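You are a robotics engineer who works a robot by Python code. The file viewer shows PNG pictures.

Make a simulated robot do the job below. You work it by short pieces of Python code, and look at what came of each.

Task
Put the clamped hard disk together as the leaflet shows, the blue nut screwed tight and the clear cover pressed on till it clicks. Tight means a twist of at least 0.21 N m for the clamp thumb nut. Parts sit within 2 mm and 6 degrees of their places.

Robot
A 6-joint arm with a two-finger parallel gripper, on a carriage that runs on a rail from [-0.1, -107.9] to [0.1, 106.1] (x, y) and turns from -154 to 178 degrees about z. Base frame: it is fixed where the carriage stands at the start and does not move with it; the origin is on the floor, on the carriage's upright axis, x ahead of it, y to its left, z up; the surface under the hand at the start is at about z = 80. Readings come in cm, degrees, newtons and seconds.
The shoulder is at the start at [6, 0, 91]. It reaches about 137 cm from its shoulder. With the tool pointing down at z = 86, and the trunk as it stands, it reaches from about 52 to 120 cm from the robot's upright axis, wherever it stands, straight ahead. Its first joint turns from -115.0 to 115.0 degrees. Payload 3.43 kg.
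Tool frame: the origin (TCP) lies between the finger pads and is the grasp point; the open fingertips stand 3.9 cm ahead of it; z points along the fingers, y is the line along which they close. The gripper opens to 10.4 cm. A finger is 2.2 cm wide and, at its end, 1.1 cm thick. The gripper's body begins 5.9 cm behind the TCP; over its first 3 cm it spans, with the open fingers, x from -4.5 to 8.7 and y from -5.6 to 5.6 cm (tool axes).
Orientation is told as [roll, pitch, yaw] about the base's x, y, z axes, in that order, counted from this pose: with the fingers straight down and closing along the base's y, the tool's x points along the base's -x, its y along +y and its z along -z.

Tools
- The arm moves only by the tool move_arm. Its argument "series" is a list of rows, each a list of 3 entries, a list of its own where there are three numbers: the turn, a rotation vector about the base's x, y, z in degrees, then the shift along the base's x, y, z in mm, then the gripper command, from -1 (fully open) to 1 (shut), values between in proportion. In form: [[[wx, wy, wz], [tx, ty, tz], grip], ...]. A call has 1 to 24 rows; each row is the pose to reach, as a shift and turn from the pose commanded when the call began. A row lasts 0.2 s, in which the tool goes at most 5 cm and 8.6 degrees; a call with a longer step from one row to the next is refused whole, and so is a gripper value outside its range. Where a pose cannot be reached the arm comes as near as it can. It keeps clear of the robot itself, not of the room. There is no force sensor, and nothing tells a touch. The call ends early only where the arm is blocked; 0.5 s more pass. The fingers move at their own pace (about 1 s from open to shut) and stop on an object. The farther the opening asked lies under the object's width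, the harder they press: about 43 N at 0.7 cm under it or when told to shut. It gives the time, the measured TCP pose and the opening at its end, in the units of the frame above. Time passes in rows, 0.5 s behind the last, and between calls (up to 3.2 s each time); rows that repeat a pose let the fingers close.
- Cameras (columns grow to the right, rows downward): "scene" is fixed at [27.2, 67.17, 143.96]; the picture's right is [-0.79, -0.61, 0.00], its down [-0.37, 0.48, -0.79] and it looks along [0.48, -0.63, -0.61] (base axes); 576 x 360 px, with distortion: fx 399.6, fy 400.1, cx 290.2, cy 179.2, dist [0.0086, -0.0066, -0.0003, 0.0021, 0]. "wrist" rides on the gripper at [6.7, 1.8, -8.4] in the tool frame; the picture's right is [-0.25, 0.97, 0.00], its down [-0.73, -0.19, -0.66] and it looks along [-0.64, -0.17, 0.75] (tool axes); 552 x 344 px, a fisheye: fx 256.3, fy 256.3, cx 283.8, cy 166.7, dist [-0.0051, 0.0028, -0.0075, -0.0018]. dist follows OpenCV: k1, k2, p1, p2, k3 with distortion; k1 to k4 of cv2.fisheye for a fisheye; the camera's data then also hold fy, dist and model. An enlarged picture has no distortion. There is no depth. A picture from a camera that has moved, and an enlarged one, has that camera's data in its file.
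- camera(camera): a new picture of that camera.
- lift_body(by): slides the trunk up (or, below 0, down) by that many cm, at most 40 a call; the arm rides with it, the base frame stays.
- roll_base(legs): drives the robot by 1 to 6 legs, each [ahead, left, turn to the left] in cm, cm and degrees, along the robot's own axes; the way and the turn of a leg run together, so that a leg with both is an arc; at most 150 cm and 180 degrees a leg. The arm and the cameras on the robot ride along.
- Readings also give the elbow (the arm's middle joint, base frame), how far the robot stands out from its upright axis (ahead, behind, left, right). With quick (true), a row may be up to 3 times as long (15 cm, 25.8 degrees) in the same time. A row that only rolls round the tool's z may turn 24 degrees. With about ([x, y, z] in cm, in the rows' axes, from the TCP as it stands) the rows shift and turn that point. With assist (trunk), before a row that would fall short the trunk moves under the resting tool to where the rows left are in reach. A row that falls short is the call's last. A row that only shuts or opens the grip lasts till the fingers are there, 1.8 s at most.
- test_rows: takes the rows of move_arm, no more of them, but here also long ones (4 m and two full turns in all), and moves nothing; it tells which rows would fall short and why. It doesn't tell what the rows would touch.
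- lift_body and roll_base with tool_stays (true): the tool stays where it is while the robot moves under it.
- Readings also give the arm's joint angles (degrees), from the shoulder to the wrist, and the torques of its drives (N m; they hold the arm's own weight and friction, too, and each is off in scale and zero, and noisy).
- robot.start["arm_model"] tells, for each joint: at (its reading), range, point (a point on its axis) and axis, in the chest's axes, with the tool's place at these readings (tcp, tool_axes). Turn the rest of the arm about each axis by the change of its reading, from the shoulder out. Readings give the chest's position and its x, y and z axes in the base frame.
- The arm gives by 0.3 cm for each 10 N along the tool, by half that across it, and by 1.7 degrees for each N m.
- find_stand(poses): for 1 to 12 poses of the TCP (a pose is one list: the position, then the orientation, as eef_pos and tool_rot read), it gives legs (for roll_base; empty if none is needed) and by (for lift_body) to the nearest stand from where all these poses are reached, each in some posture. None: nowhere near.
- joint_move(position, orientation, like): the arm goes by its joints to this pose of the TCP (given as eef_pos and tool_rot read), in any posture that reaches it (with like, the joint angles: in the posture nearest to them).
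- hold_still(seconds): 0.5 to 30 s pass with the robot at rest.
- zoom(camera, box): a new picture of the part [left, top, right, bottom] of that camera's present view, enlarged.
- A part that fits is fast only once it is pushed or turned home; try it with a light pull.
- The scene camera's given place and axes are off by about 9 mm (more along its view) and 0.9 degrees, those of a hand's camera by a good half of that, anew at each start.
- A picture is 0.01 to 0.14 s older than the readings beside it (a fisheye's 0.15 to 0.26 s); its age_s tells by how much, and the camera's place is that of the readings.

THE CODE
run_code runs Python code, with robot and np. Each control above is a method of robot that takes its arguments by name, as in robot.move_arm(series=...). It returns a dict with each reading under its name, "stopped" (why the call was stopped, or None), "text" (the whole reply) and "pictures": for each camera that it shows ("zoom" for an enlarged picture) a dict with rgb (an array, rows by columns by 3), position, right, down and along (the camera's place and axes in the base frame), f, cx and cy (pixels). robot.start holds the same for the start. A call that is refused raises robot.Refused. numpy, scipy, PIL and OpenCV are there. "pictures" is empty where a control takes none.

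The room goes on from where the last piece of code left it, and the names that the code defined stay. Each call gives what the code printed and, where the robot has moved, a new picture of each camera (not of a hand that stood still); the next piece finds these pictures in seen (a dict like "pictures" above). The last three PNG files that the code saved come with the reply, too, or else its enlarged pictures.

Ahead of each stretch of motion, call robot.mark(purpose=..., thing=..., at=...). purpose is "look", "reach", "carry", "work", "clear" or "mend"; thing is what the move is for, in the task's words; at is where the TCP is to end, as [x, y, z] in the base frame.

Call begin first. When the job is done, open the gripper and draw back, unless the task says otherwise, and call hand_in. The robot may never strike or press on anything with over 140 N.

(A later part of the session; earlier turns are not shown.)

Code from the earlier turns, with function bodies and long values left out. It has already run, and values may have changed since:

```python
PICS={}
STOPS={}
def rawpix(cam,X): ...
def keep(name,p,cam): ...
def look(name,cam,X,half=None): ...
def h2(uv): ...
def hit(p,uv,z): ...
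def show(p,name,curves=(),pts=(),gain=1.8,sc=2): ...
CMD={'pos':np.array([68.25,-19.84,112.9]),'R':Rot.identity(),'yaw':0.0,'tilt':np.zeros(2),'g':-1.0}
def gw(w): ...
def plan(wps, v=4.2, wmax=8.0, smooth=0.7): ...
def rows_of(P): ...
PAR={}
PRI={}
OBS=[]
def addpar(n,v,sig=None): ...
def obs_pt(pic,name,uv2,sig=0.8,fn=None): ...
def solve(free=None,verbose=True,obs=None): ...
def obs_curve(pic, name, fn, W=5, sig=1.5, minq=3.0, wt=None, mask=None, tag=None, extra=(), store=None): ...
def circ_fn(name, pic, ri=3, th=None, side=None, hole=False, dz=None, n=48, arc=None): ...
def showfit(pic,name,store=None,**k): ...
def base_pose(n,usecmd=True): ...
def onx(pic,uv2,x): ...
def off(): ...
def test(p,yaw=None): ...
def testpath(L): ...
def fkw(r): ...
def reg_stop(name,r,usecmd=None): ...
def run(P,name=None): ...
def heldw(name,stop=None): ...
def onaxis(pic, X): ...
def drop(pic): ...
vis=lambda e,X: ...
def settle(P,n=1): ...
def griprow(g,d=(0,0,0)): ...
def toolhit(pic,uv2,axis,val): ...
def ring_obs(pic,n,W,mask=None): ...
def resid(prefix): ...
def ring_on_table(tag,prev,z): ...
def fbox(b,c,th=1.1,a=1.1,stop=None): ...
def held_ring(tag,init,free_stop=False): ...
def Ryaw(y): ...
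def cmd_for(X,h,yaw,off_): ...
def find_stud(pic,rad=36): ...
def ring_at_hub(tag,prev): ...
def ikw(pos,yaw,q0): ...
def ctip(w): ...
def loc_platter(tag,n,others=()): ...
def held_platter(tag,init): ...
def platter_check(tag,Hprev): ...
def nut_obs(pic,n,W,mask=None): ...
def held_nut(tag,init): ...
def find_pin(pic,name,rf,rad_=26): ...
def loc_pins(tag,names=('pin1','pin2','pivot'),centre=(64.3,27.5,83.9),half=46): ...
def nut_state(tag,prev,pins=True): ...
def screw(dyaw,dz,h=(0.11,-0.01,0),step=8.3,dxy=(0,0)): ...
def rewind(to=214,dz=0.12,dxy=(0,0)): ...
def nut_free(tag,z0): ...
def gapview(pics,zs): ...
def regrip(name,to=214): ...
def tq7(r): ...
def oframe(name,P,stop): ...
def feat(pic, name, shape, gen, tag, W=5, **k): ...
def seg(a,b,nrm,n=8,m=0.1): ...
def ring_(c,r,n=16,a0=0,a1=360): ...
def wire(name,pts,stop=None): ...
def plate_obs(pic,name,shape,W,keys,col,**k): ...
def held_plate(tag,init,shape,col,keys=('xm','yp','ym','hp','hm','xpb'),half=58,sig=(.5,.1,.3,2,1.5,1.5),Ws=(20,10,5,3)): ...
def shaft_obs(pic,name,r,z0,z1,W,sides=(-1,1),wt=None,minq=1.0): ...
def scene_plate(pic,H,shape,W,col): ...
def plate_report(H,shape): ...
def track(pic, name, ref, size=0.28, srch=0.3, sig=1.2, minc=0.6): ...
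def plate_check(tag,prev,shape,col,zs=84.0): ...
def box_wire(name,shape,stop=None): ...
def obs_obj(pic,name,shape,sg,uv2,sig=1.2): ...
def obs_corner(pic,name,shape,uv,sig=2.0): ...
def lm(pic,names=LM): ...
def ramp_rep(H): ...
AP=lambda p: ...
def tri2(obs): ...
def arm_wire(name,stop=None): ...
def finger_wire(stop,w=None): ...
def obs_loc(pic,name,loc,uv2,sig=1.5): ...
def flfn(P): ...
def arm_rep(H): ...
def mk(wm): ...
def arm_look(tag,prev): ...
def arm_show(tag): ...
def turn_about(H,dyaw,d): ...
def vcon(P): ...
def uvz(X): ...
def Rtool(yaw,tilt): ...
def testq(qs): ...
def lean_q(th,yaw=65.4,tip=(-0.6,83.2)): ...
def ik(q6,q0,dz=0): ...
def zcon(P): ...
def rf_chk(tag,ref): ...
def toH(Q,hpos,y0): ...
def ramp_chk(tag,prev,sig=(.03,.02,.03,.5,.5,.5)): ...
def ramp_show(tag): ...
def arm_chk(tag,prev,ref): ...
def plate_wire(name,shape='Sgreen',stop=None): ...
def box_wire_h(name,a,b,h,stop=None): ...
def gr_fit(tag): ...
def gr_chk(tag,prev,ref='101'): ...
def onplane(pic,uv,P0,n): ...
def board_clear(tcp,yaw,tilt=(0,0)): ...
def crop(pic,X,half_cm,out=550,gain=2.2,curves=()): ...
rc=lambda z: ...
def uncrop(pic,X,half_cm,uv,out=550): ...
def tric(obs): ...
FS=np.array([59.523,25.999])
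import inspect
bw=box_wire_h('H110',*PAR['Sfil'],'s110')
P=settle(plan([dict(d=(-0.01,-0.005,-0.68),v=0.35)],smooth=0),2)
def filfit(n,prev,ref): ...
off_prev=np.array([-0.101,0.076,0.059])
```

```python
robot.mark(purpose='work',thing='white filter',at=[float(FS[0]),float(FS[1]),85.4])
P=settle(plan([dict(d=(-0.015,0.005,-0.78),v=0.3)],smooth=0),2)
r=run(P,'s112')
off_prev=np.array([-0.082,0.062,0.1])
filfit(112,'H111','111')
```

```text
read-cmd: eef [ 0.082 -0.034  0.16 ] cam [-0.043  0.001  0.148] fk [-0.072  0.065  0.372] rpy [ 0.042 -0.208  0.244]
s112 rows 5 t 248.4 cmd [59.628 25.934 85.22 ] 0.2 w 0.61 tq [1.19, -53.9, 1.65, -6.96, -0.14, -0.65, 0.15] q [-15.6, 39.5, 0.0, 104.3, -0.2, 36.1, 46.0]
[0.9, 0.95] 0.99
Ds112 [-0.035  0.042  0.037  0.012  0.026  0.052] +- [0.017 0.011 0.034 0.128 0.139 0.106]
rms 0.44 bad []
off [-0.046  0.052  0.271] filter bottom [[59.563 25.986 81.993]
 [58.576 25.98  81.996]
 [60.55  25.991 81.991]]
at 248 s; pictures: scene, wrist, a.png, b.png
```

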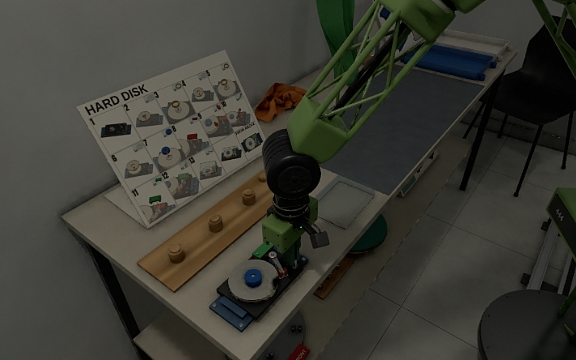

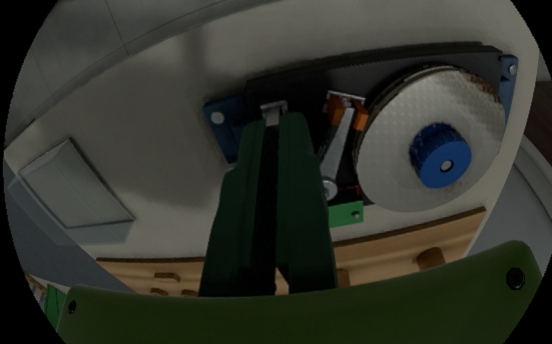

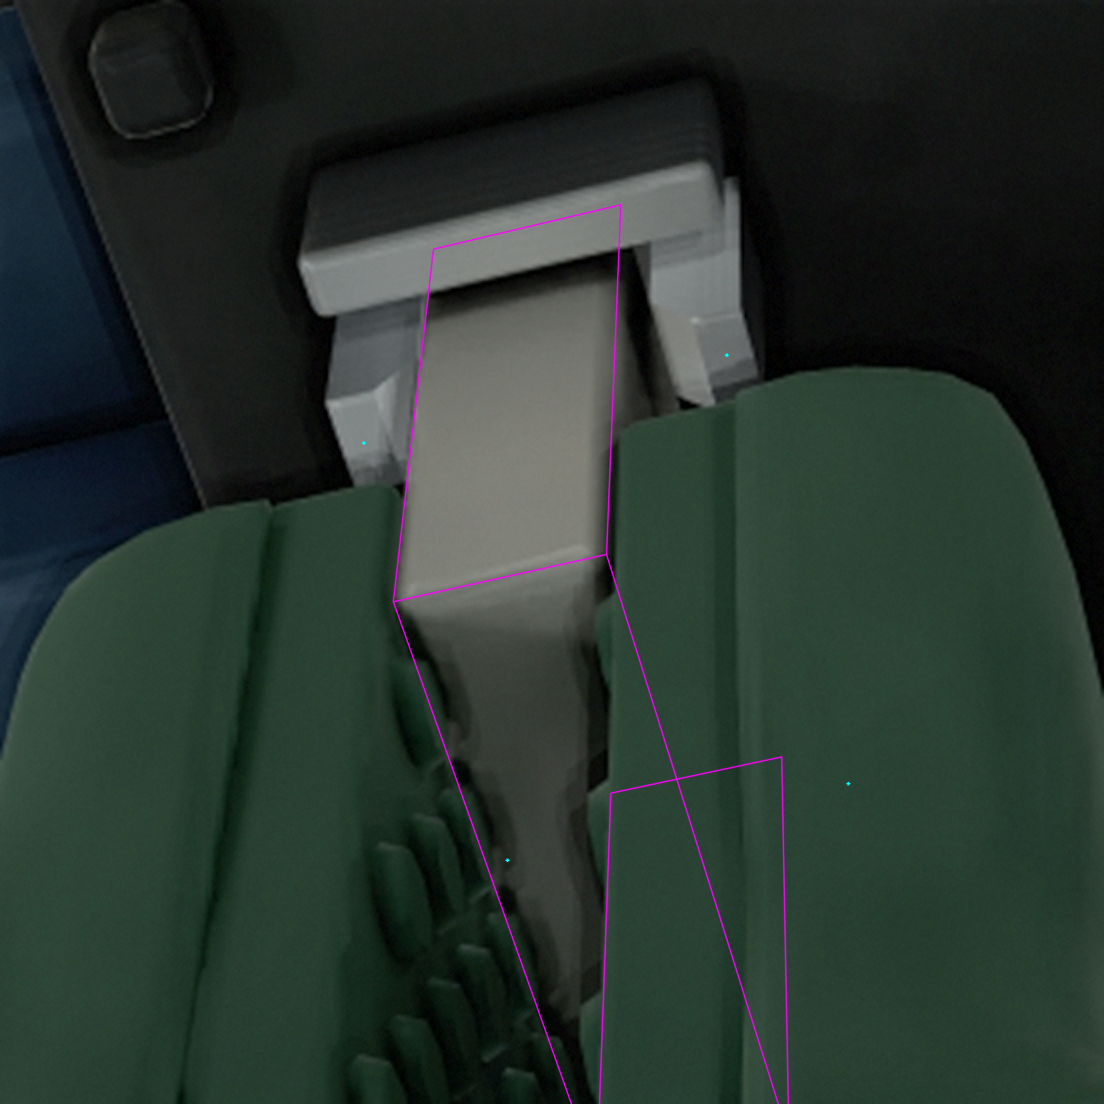

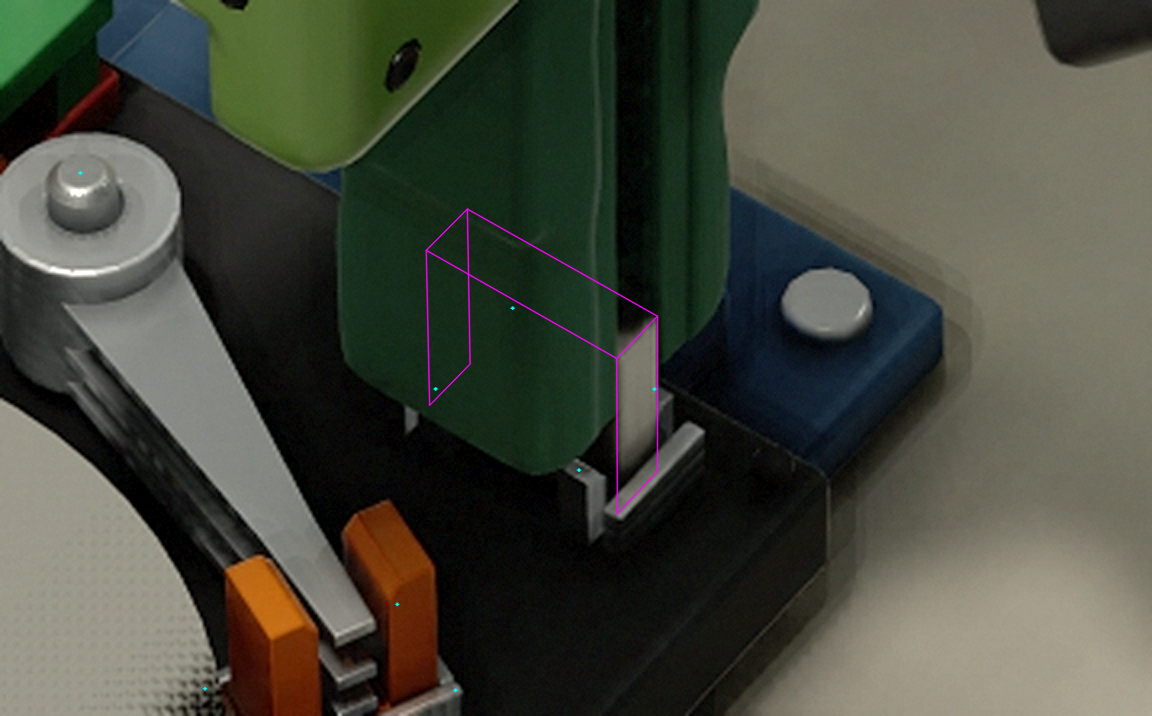

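```python
CC=np.array([62.3,1.9,81.5])
look('112c','wrist',CC,70); look('112cs','scene',CC,48)
show('112c','a.png',gain=2.0); show('112cs','b.png',gain=2.0)
print([ (n,PICS[n]['cam'],PICS[n]['stop']) for n in PICS if ('cov' in n or n in('sC','0arm','64arm'))])
show('64cov','c.png',gain=2.0)
```

```text
[('sC', 'scene', 's0'), ('0arm', 'wrist', 's0'), ('64arm', 'scene', 's64'), ('64cov', 'scene', 's64')]
at 248 s; pictures: a.png, b.png, c.png
```

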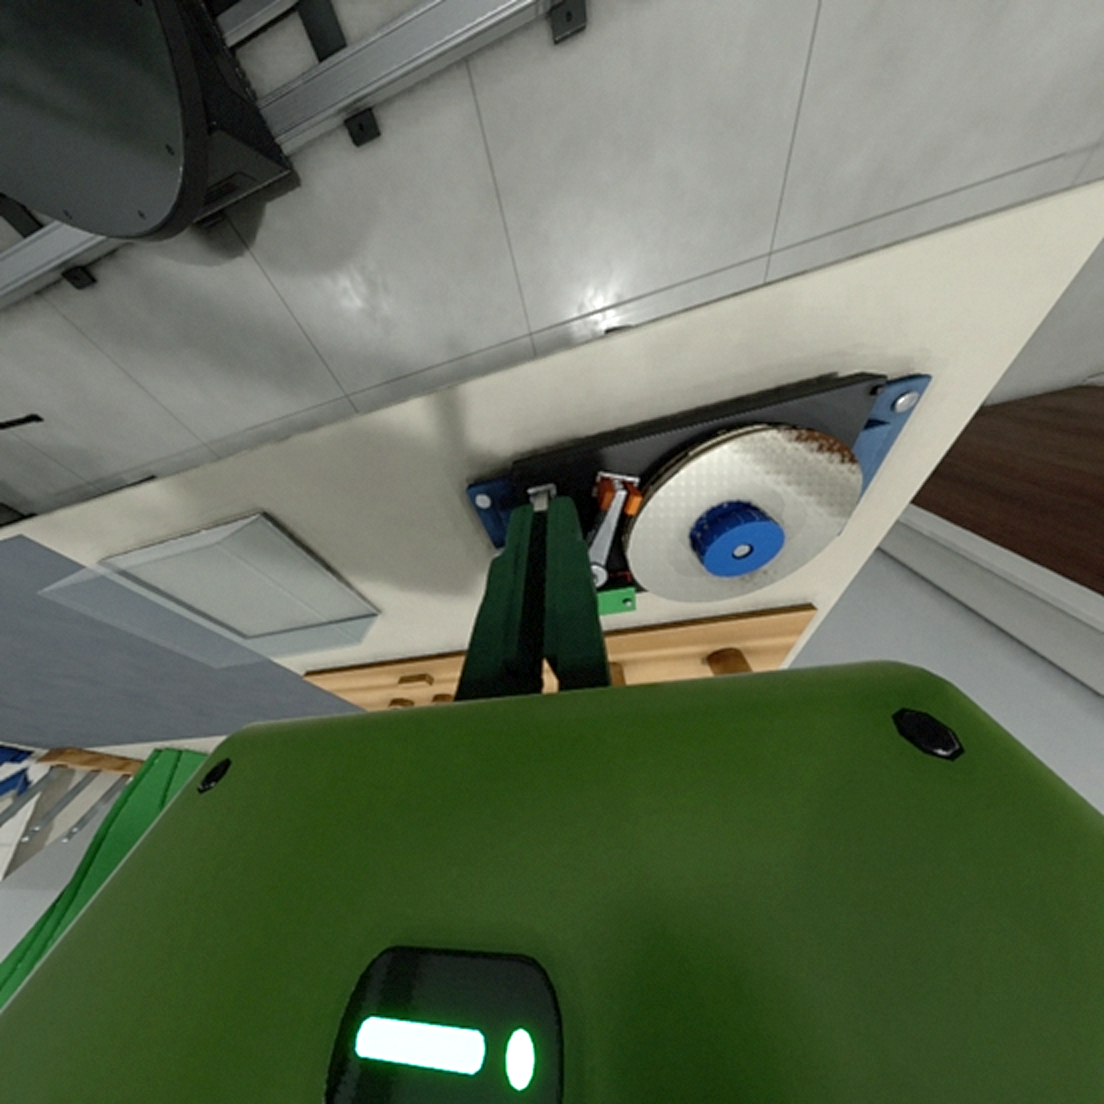

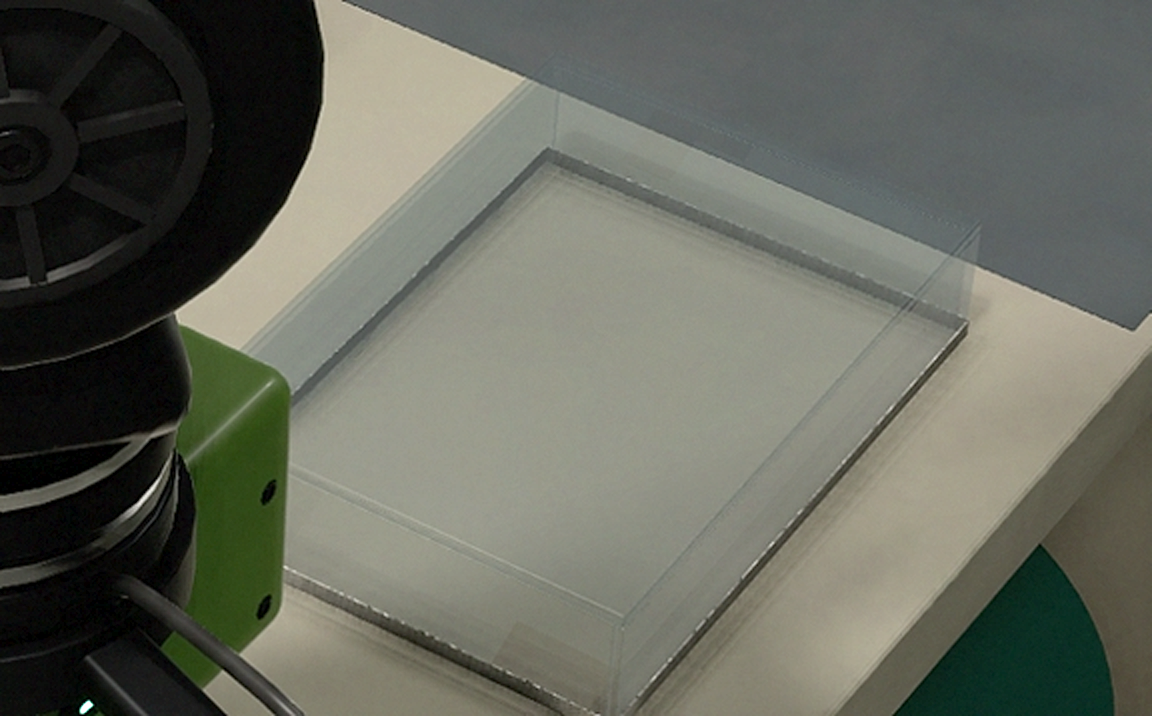

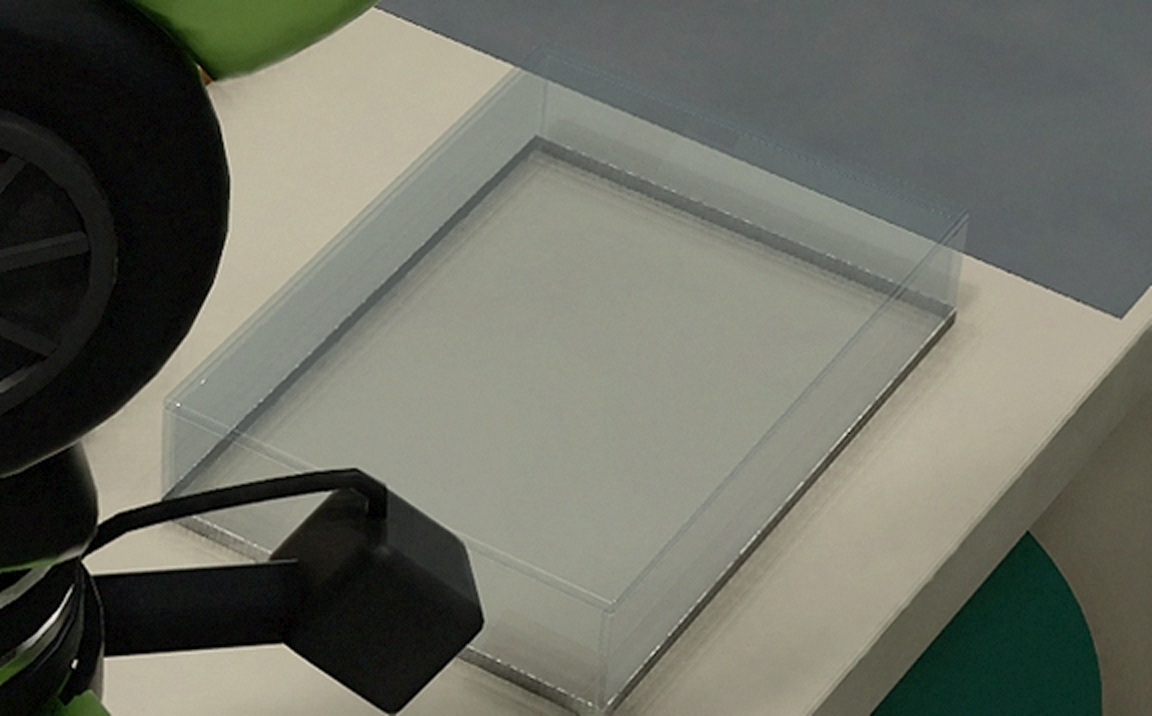

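```python
print(rawpix('wrist',CC))
keep('112c',robot.zoom(camera='wrist',box=[30,135,130,235])['pictures']['zoom'],'wrist')
show('112c','a.png',gain=2.0)
show('sC','b.png',gain=2.0)
p=robot.zoom(camera='scene',box=[212,128,262,168])['pictures']['zoom']; show(p,'c.png',gain=2.2)
print([n for n in PICS if 'leaf' in n.lower() or n.startswith('L')])
```

```text
[[ 59.032 204.963]]
[]
at 248 s; pictures: a.png, b.png, c.png
```

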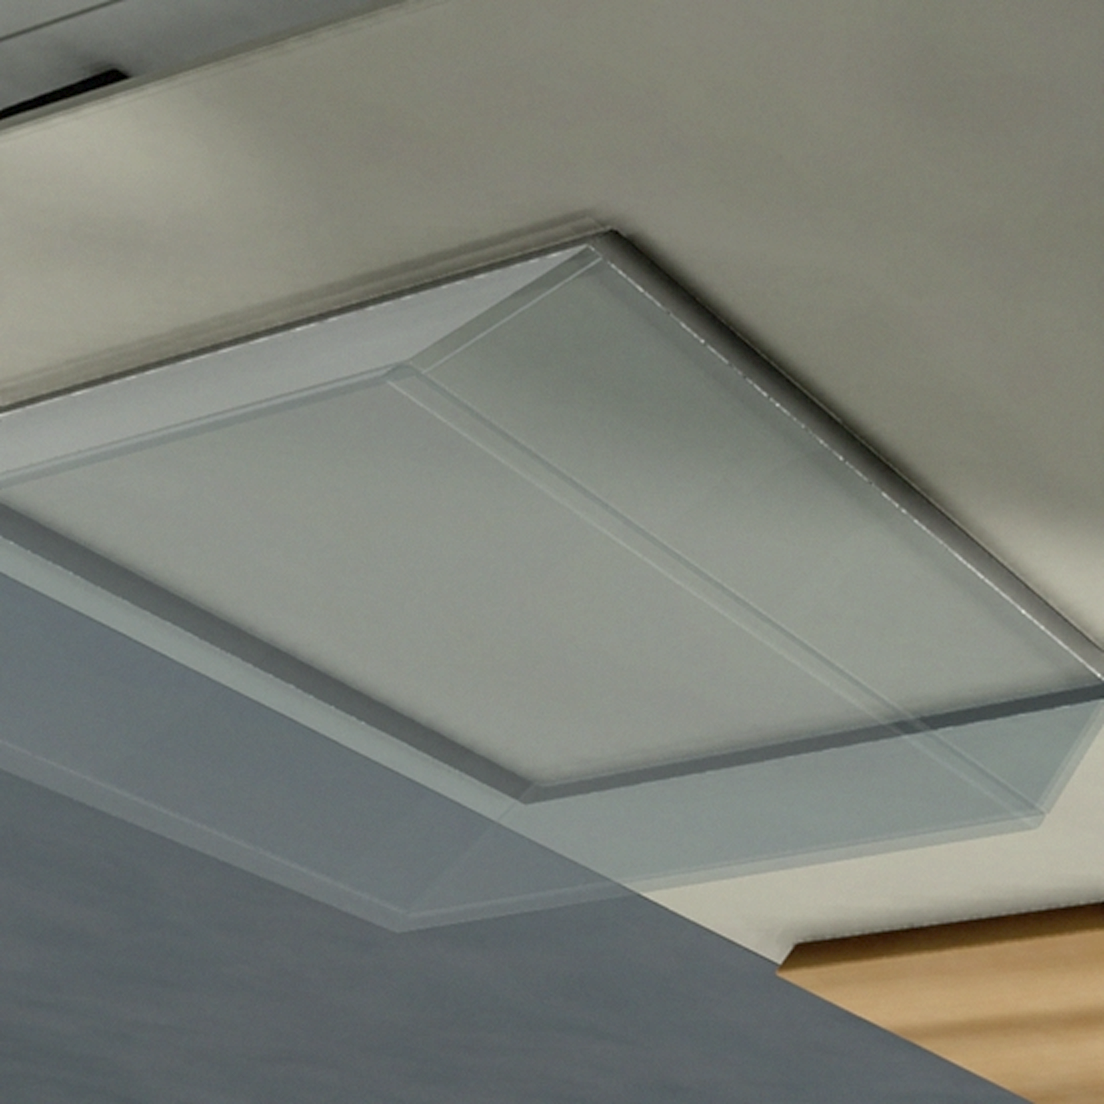

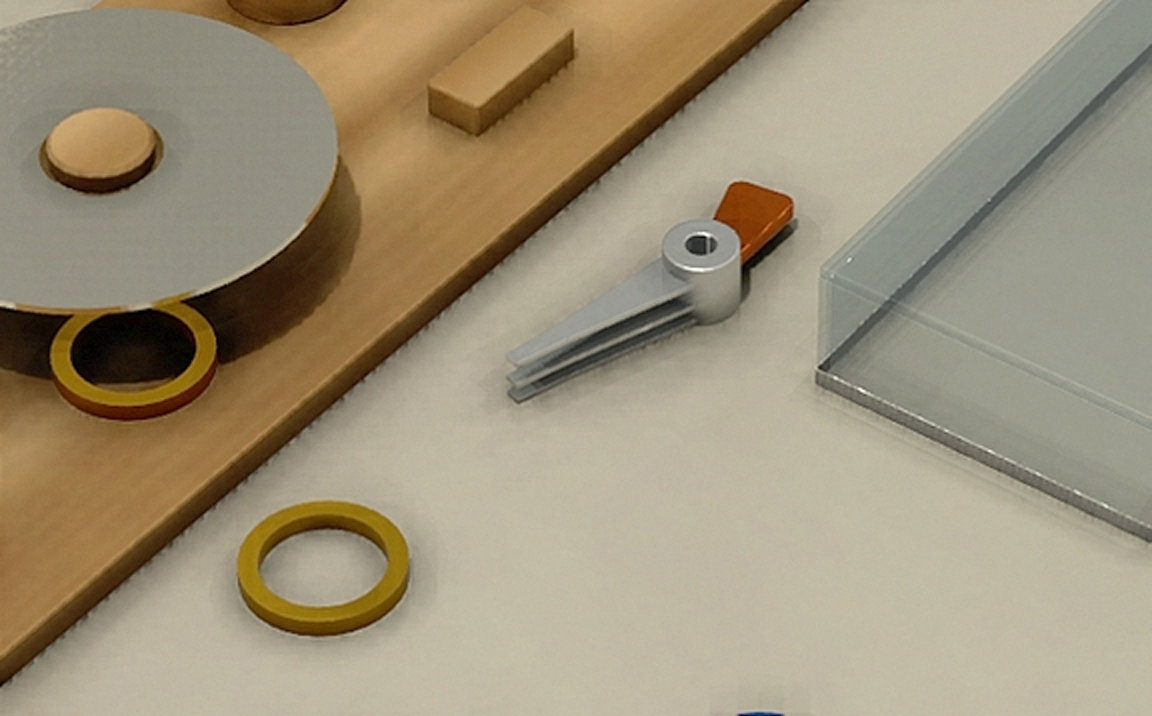

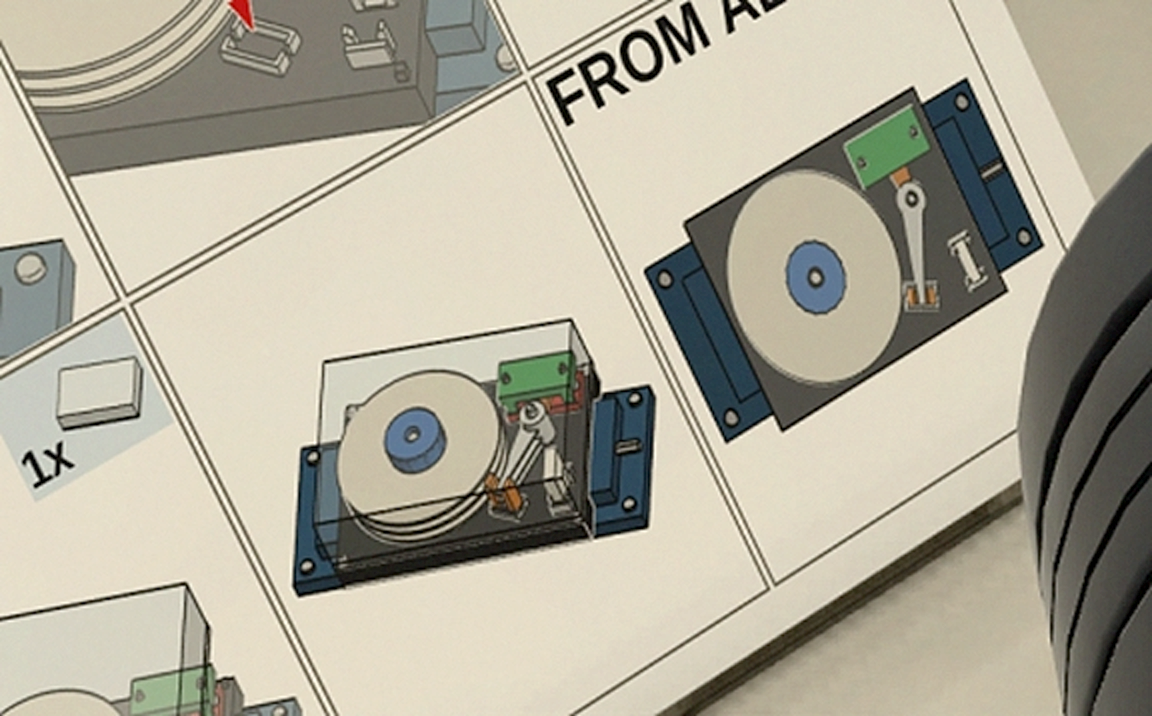

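```python
addpar('cov',[62.35,1.9,82.9,1.3,0,0],[1,1,1,3,0.001,0.001]); addpar('Scov',[5.0,7.25,3.02],[.5,.5,.5])
for pic,uv in [('64cov',(164,399)),('sC',(820,267)),('sC',(816,385)),('64cov',(968,211)),('64cov',(956,320)),('64cov',(612,607)),('112cs',(980,223)),('112cs',(968,332)),('112cs',(624,619)),('112c',(410,362)),('112c',(617,229)),('112c',(1042,828)),('112c',(400,933))]:
    print(pic,obs_corner(pic,'cov','Scov',uv,2.5))
solve(free=['cov','Scov'])
def covw(name='cov',stop=None):
    a,b,h=PAR['Scov']; q=[[a,b],[a,-b],[-a,-b],[-a,b],[a,b]]
    return [wire(name,[[x,y,z] for x,y in q],stop) for z in(0,-h)]+[wire(name,[[x,y,0],[x,y,-h]],stop) for x,y in q[:4]]
keep('112d',robot.zoom(camera='wrist',box=[8,130,90,215])['pictures']['zoom'],'wrist')
show('112c','a.png',curves=covw(),gain=2.0); show('64cov','b.png',curves=covw(),gain=2.0); show('112d','c.png',curves=covw(),gain=2.0)
```

```text
64cov (np.float64(3.2601430422148288), (1, 1, 0))
sC (np.float64(3.7397228590029608), (1, 1, 0))
sC (np.float64(7.527112711175158), (1, 1, -1))
64cov (np.float64(9.547804372666638), (-1, -1, 0))
64cov (np.float64(11.905623367456965), (-1, -1, -1))
64cov (np.float64(7.607864681626673), (-1, 1, 0))
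112cs (np.float64(9.666924347659316), (-1, -1, 0))
112cs (np.float64(11.823109711758596), (-1, -1, -1))
112cs (np.float64(7.426566476739528), (-1, 1, 0))
112c (np.float64(33.441972503781976), (-1, 1, 0))
112c (np.float64(15.333045195609989), (-1, 1, -1))
112c (np.float64(9.316201194500179), (1, 1, 0))
112c (np.float64(0.9259383439615863), (1, -1, 0))
cov [62.32   1.841 82.746  0.883 -0.    -0.   ] +- [0.051 0.111 0.076 0.205 0.001 0.001]
Scov [5.093 7.343 3.002] +- [0.03  0.042 0.066]
rms 0.77 bad [(('112c', 'cov(-1, 1, 0)'), 2.2)]
at 248 s; pictures: a.png, b.png, c.png
```

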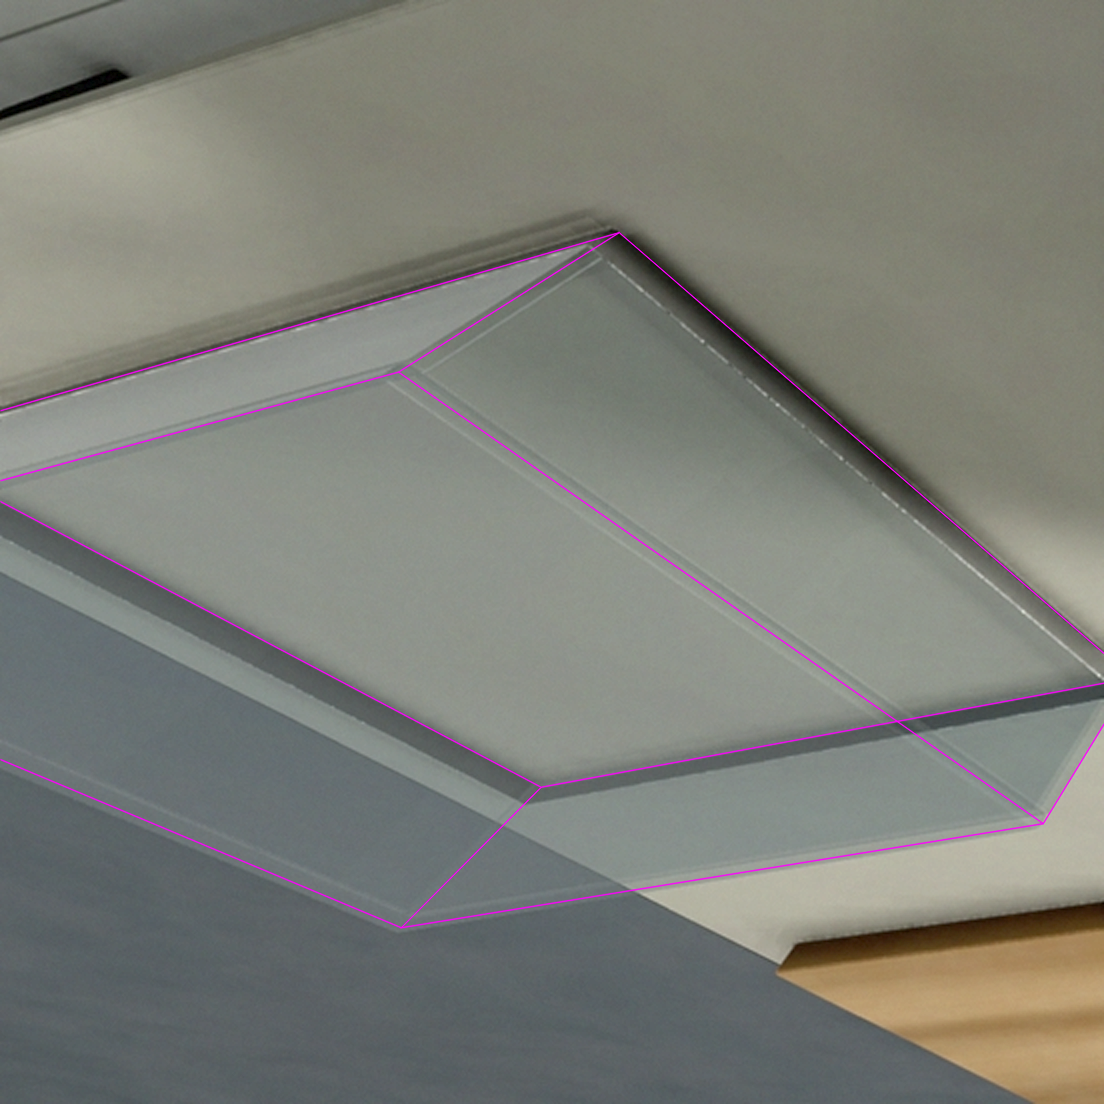

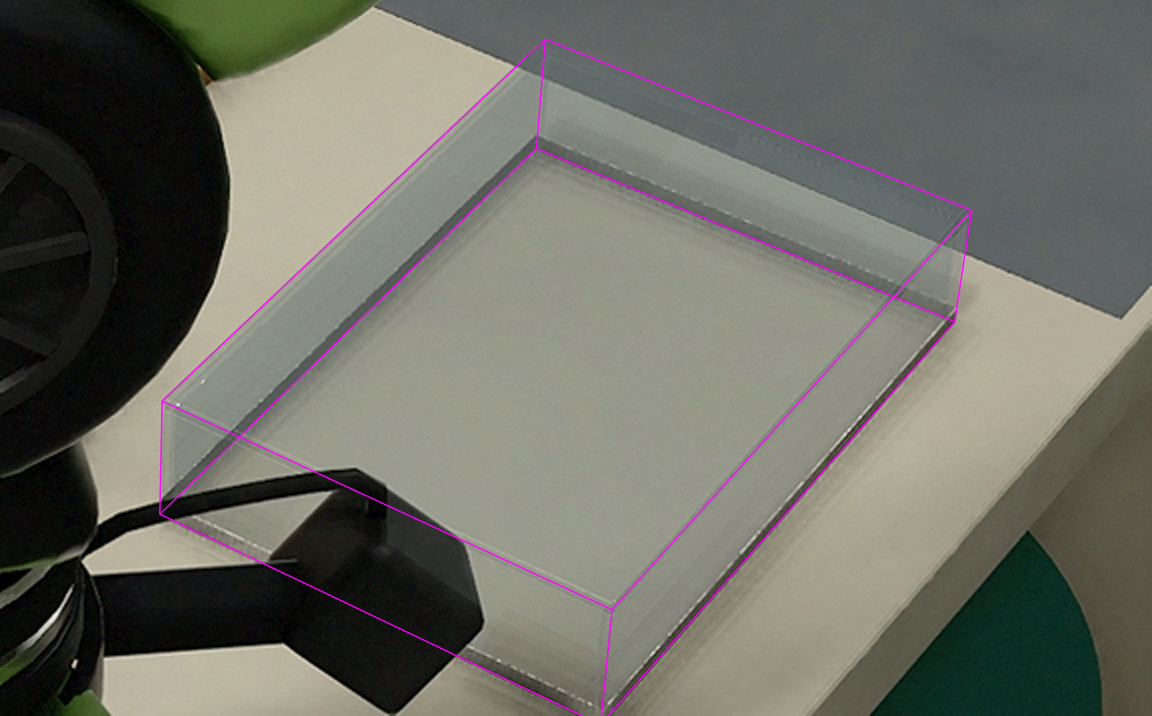

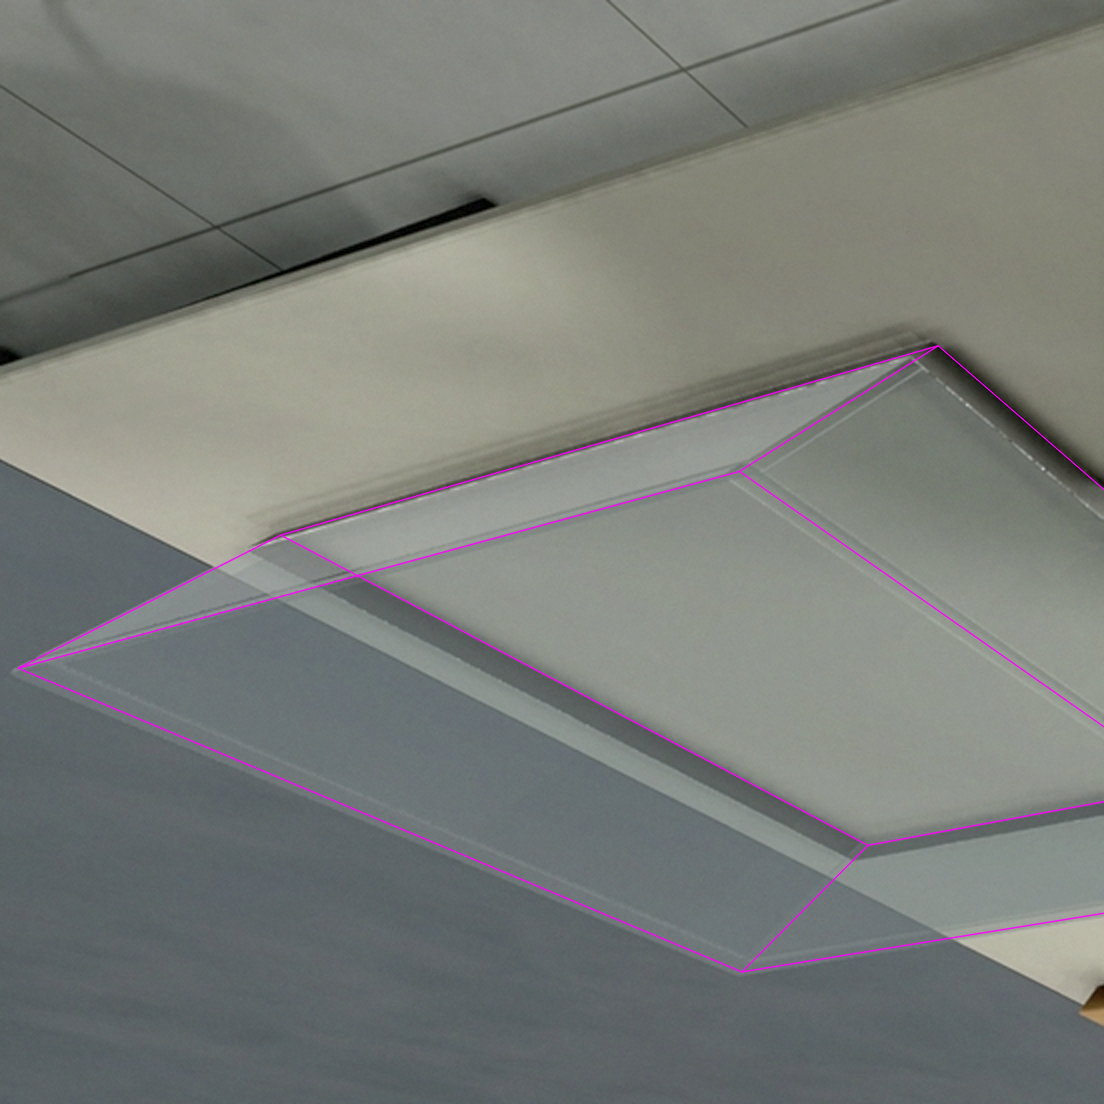

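```python
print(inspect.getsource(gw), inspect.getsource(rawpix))
cy=-90+0.9
hovc=np.array([62.32,1.85,87.75])-np.array([-0.08,0.06,0.0])
P0=np.array([np.r_[CMD['pos']+[0,0,0.2],CMD['yaw'],0,0,CMD['g']],np.r_[CMD['pos']+[0,0,0.2],CMD['yaw'],0,0,gw(1.4)]])
sv=dict(CMD); CMD['pos']=P0[-1,:3].copy(); CMD['g']=gw(1.4)
P1=plan([dict(d=(0,0,2.2),v=1.6),dict(d=(0.3,-1.5,1.8),v=3),dict(p=(61.5,14,89.6),yaw=-45,g=gw(7.0)),dict(p=(hovc[0],hovc[1],88.6),yaw=cy,g=-1),dict(p=hovc,v=1.0)])
CMD.update(sv)
P=settle(np.vstack([P0,P1]),2)
for q in P: w=(1-q[6])*5.2; print(np.round(q[:4],2),'w',round(w,1),'tip z',round(q[2]-ctip(min(w,10.38)),2))
print(robot.test_rows(series=rows_of(P[:24]))['text'])
```

```text
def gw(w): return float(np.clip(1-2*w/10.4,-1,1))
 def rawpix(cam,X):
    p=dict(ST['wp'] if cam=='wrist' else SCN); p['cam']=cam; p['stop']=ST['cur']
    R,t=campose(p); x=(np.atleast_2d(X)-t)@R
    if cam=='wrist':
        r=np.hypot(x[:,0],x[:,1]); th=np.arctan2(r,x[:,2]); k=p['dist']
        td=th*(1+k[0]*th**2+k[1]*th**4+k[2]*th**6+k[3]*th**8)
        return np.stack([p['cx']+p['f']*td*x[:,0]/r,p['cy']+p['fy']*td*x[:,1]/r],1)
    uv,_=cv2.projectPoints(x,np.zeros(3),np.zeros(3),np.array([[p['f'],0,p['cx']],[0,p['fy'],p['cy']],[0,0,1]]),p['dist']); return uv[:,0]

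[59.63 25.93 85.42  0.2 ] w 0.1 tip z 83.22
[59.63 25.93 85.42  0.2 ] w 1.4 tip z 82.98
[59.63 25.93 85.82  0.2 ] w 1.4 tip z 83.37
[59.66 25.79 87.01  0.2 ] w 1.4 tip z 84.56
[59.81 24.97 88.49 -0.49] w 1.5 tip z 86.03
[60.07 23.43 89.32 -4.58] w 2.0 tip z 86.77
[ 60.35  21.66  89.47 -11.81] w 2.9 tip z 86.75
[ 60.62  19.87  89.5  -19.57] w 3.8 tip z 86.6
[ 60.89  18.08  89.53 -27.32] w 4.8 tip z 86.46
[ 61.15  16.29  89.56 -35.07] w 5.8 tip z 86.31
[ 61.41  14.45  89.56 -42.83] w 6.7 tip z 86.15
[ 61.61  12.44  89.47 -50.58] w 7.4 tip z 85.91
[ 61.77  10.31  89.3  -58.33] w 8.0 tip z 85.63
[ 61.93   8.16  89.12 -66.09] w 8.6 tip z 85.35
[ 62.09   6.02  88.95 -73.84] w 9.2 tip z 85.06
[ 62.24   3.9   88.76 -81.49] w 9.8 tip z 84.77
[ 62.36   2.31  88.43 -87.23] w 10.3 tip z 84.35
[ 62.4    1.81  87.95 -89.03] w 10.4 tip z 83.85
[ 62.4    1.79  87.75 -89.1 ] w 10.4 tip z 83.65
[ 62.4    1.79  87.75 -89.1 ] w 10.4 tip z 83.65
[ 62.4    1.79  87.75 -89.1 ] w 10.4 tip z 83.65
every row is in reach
at 248 s; pictures: scene, wrist
```

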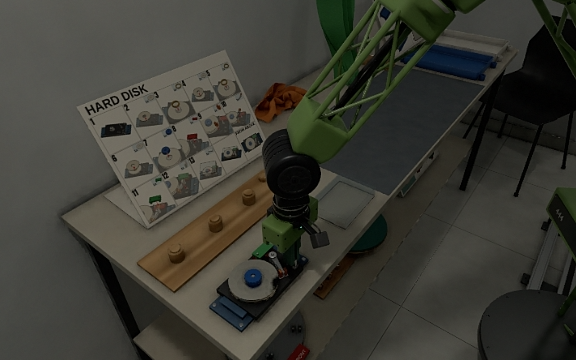

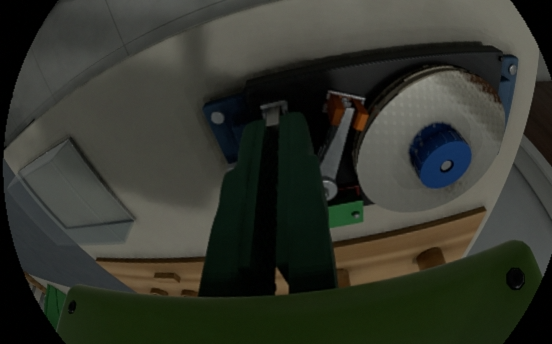

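```python
robot.mark(purpose='clear',thing='white filter',at=[59.6,25.9,87.6])
c0=CMD['pos'].copy()
PA=np.vstack([P0,[np.r_[c0+[0,0,z],CMD['yaw'],0,0,gw(1.4)] for z in (0.7,1.7,2.4)]])
r=run(PA,'s113')
look('113q','wrist',[59.0,26.0,83.0],36); look('113y','scene',[59.8,26.5,83.2],24)
addpar('filS',[FS[0],FS[1],83.87,0.2,0,0])
bw=box_wire('filS','Sfil')
show('113q','a.png',curves=bw,pts=lm('113q'),gain=1.3); show('113y','b.png',curves=bw,pts=lm('113y'))
```

```text
read-cmd: eef [-0.248 -0.134 -0.21 ] cam [-0.136 -0.062 -0.193] fk [-0.129  0.003 -0.077] rpy [ 0.085 -0.229  0.2  ]
s113 rows 5 t 250.0 cmd [59.628 25.934 87.62 ] 0.2 w 1.39 tq [1.5, -60.26, 0.78, -9.17, -0.07, -0.56, 0.18] q [-15.6, 38.2, 0.0, 103.9, -0.2, 37.7, 46.0]
at 250 s; pictures: scene, wrist, a.png, b.png
```

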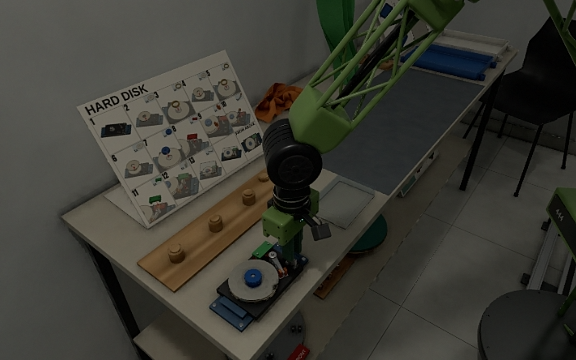

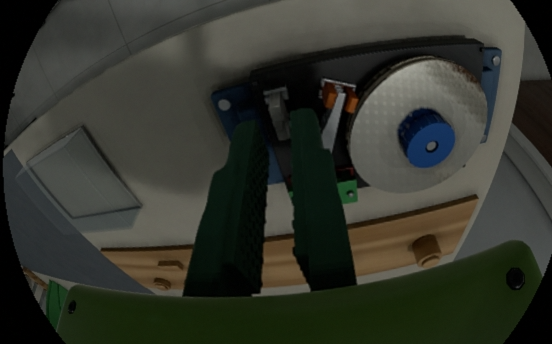

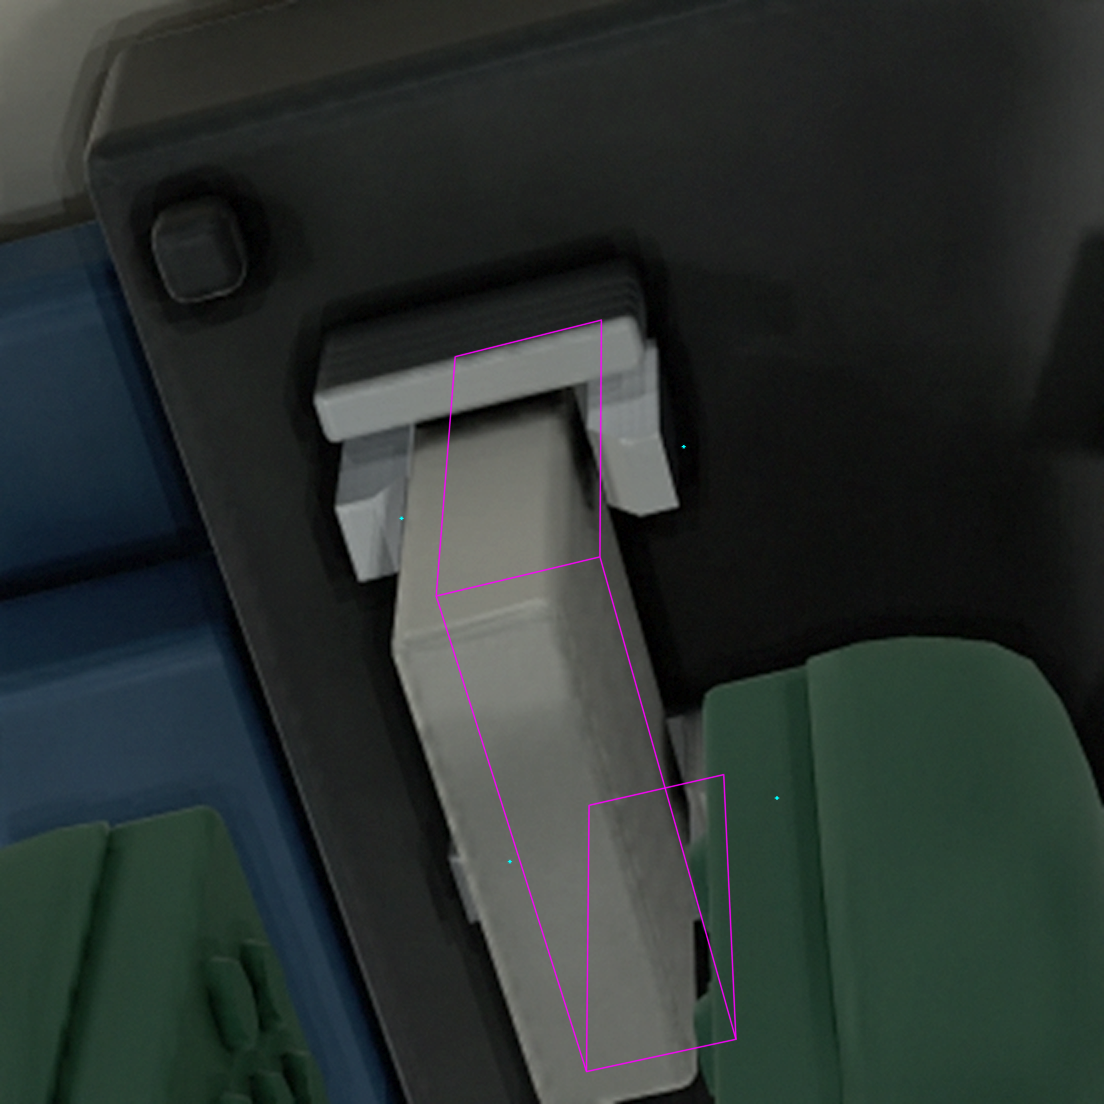

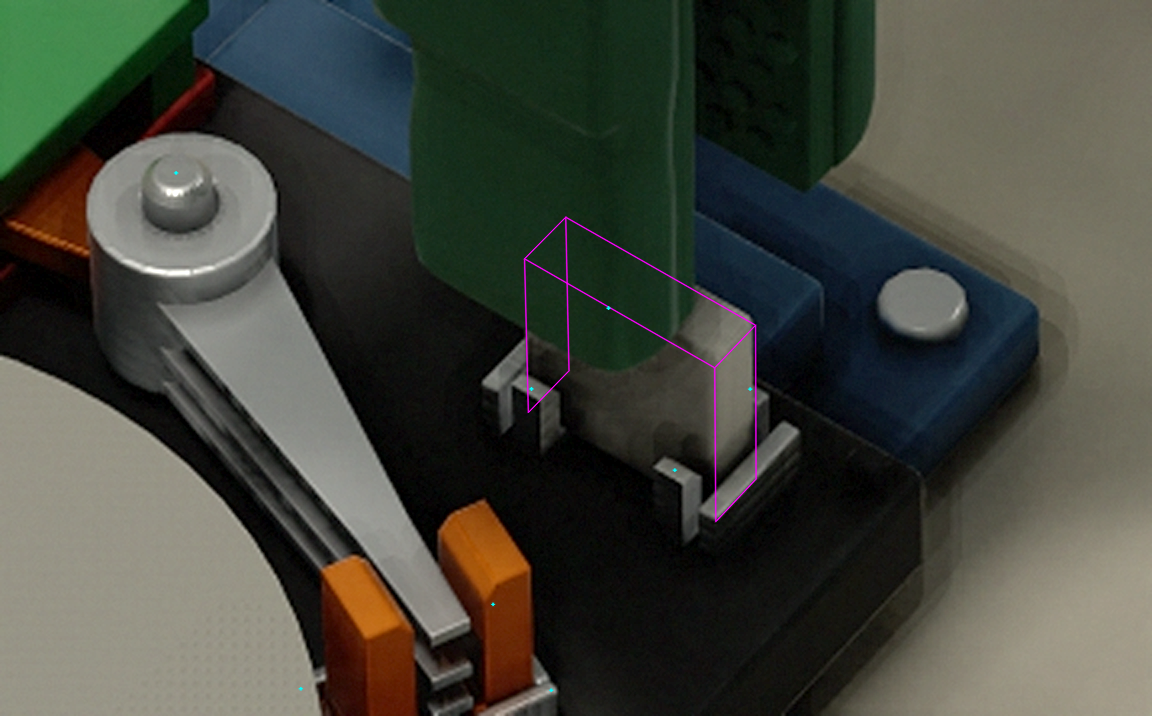

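```python
look('113w','wrist',[60.5,30,83.0],110); look('113k','wrist',[57.9,38.9,82.0],22)
robot.mark(purpose='reach',thing='clear cover',at=[62.3,1.85,85.0])
P1=settle(plan([dict(d=(0.3,-2.0,1.8),v=3),dict(p=(61.5,14,89.6),yaw=-45,g=gw(7.0)),dict(p=(hovc[0],hovc[1],88.6),yaw=cy,g=-1),dict(p=hovc,v=1.0)]),2)
r=run(P1,'s114')
look('114w','wrist',[62.3,1.0,82.9],130); look('114z','scene',[62.3,1.85,82.0],52)
show('114w','a.png',curves=covw()+finger_wire('s114'),gain=2.0); show('114z','b.png',curves=covw()+finger_wire('s114'),gain=2.0)
```

```text
read-cmd: eef [-0.18 -0.09  0.  ] cam [0.017 0.02  0.002] fk [-0.07   0.098  0.243] rpy [ -0.008  -0.033 -88.672]
s114 rows 18 t 253.8 cmd [62.4   1.79 87.75] -89.1 w 10.26 tq [1.65, -51.83, 1.63, -8.1, -0.18, -0.61, 0.1] q [1.0, 31.2, 0.0, 120.4, 0.0, 28.4, 118.1]
at 254 s; pictures: scene, wrist, a.png, b.png
```

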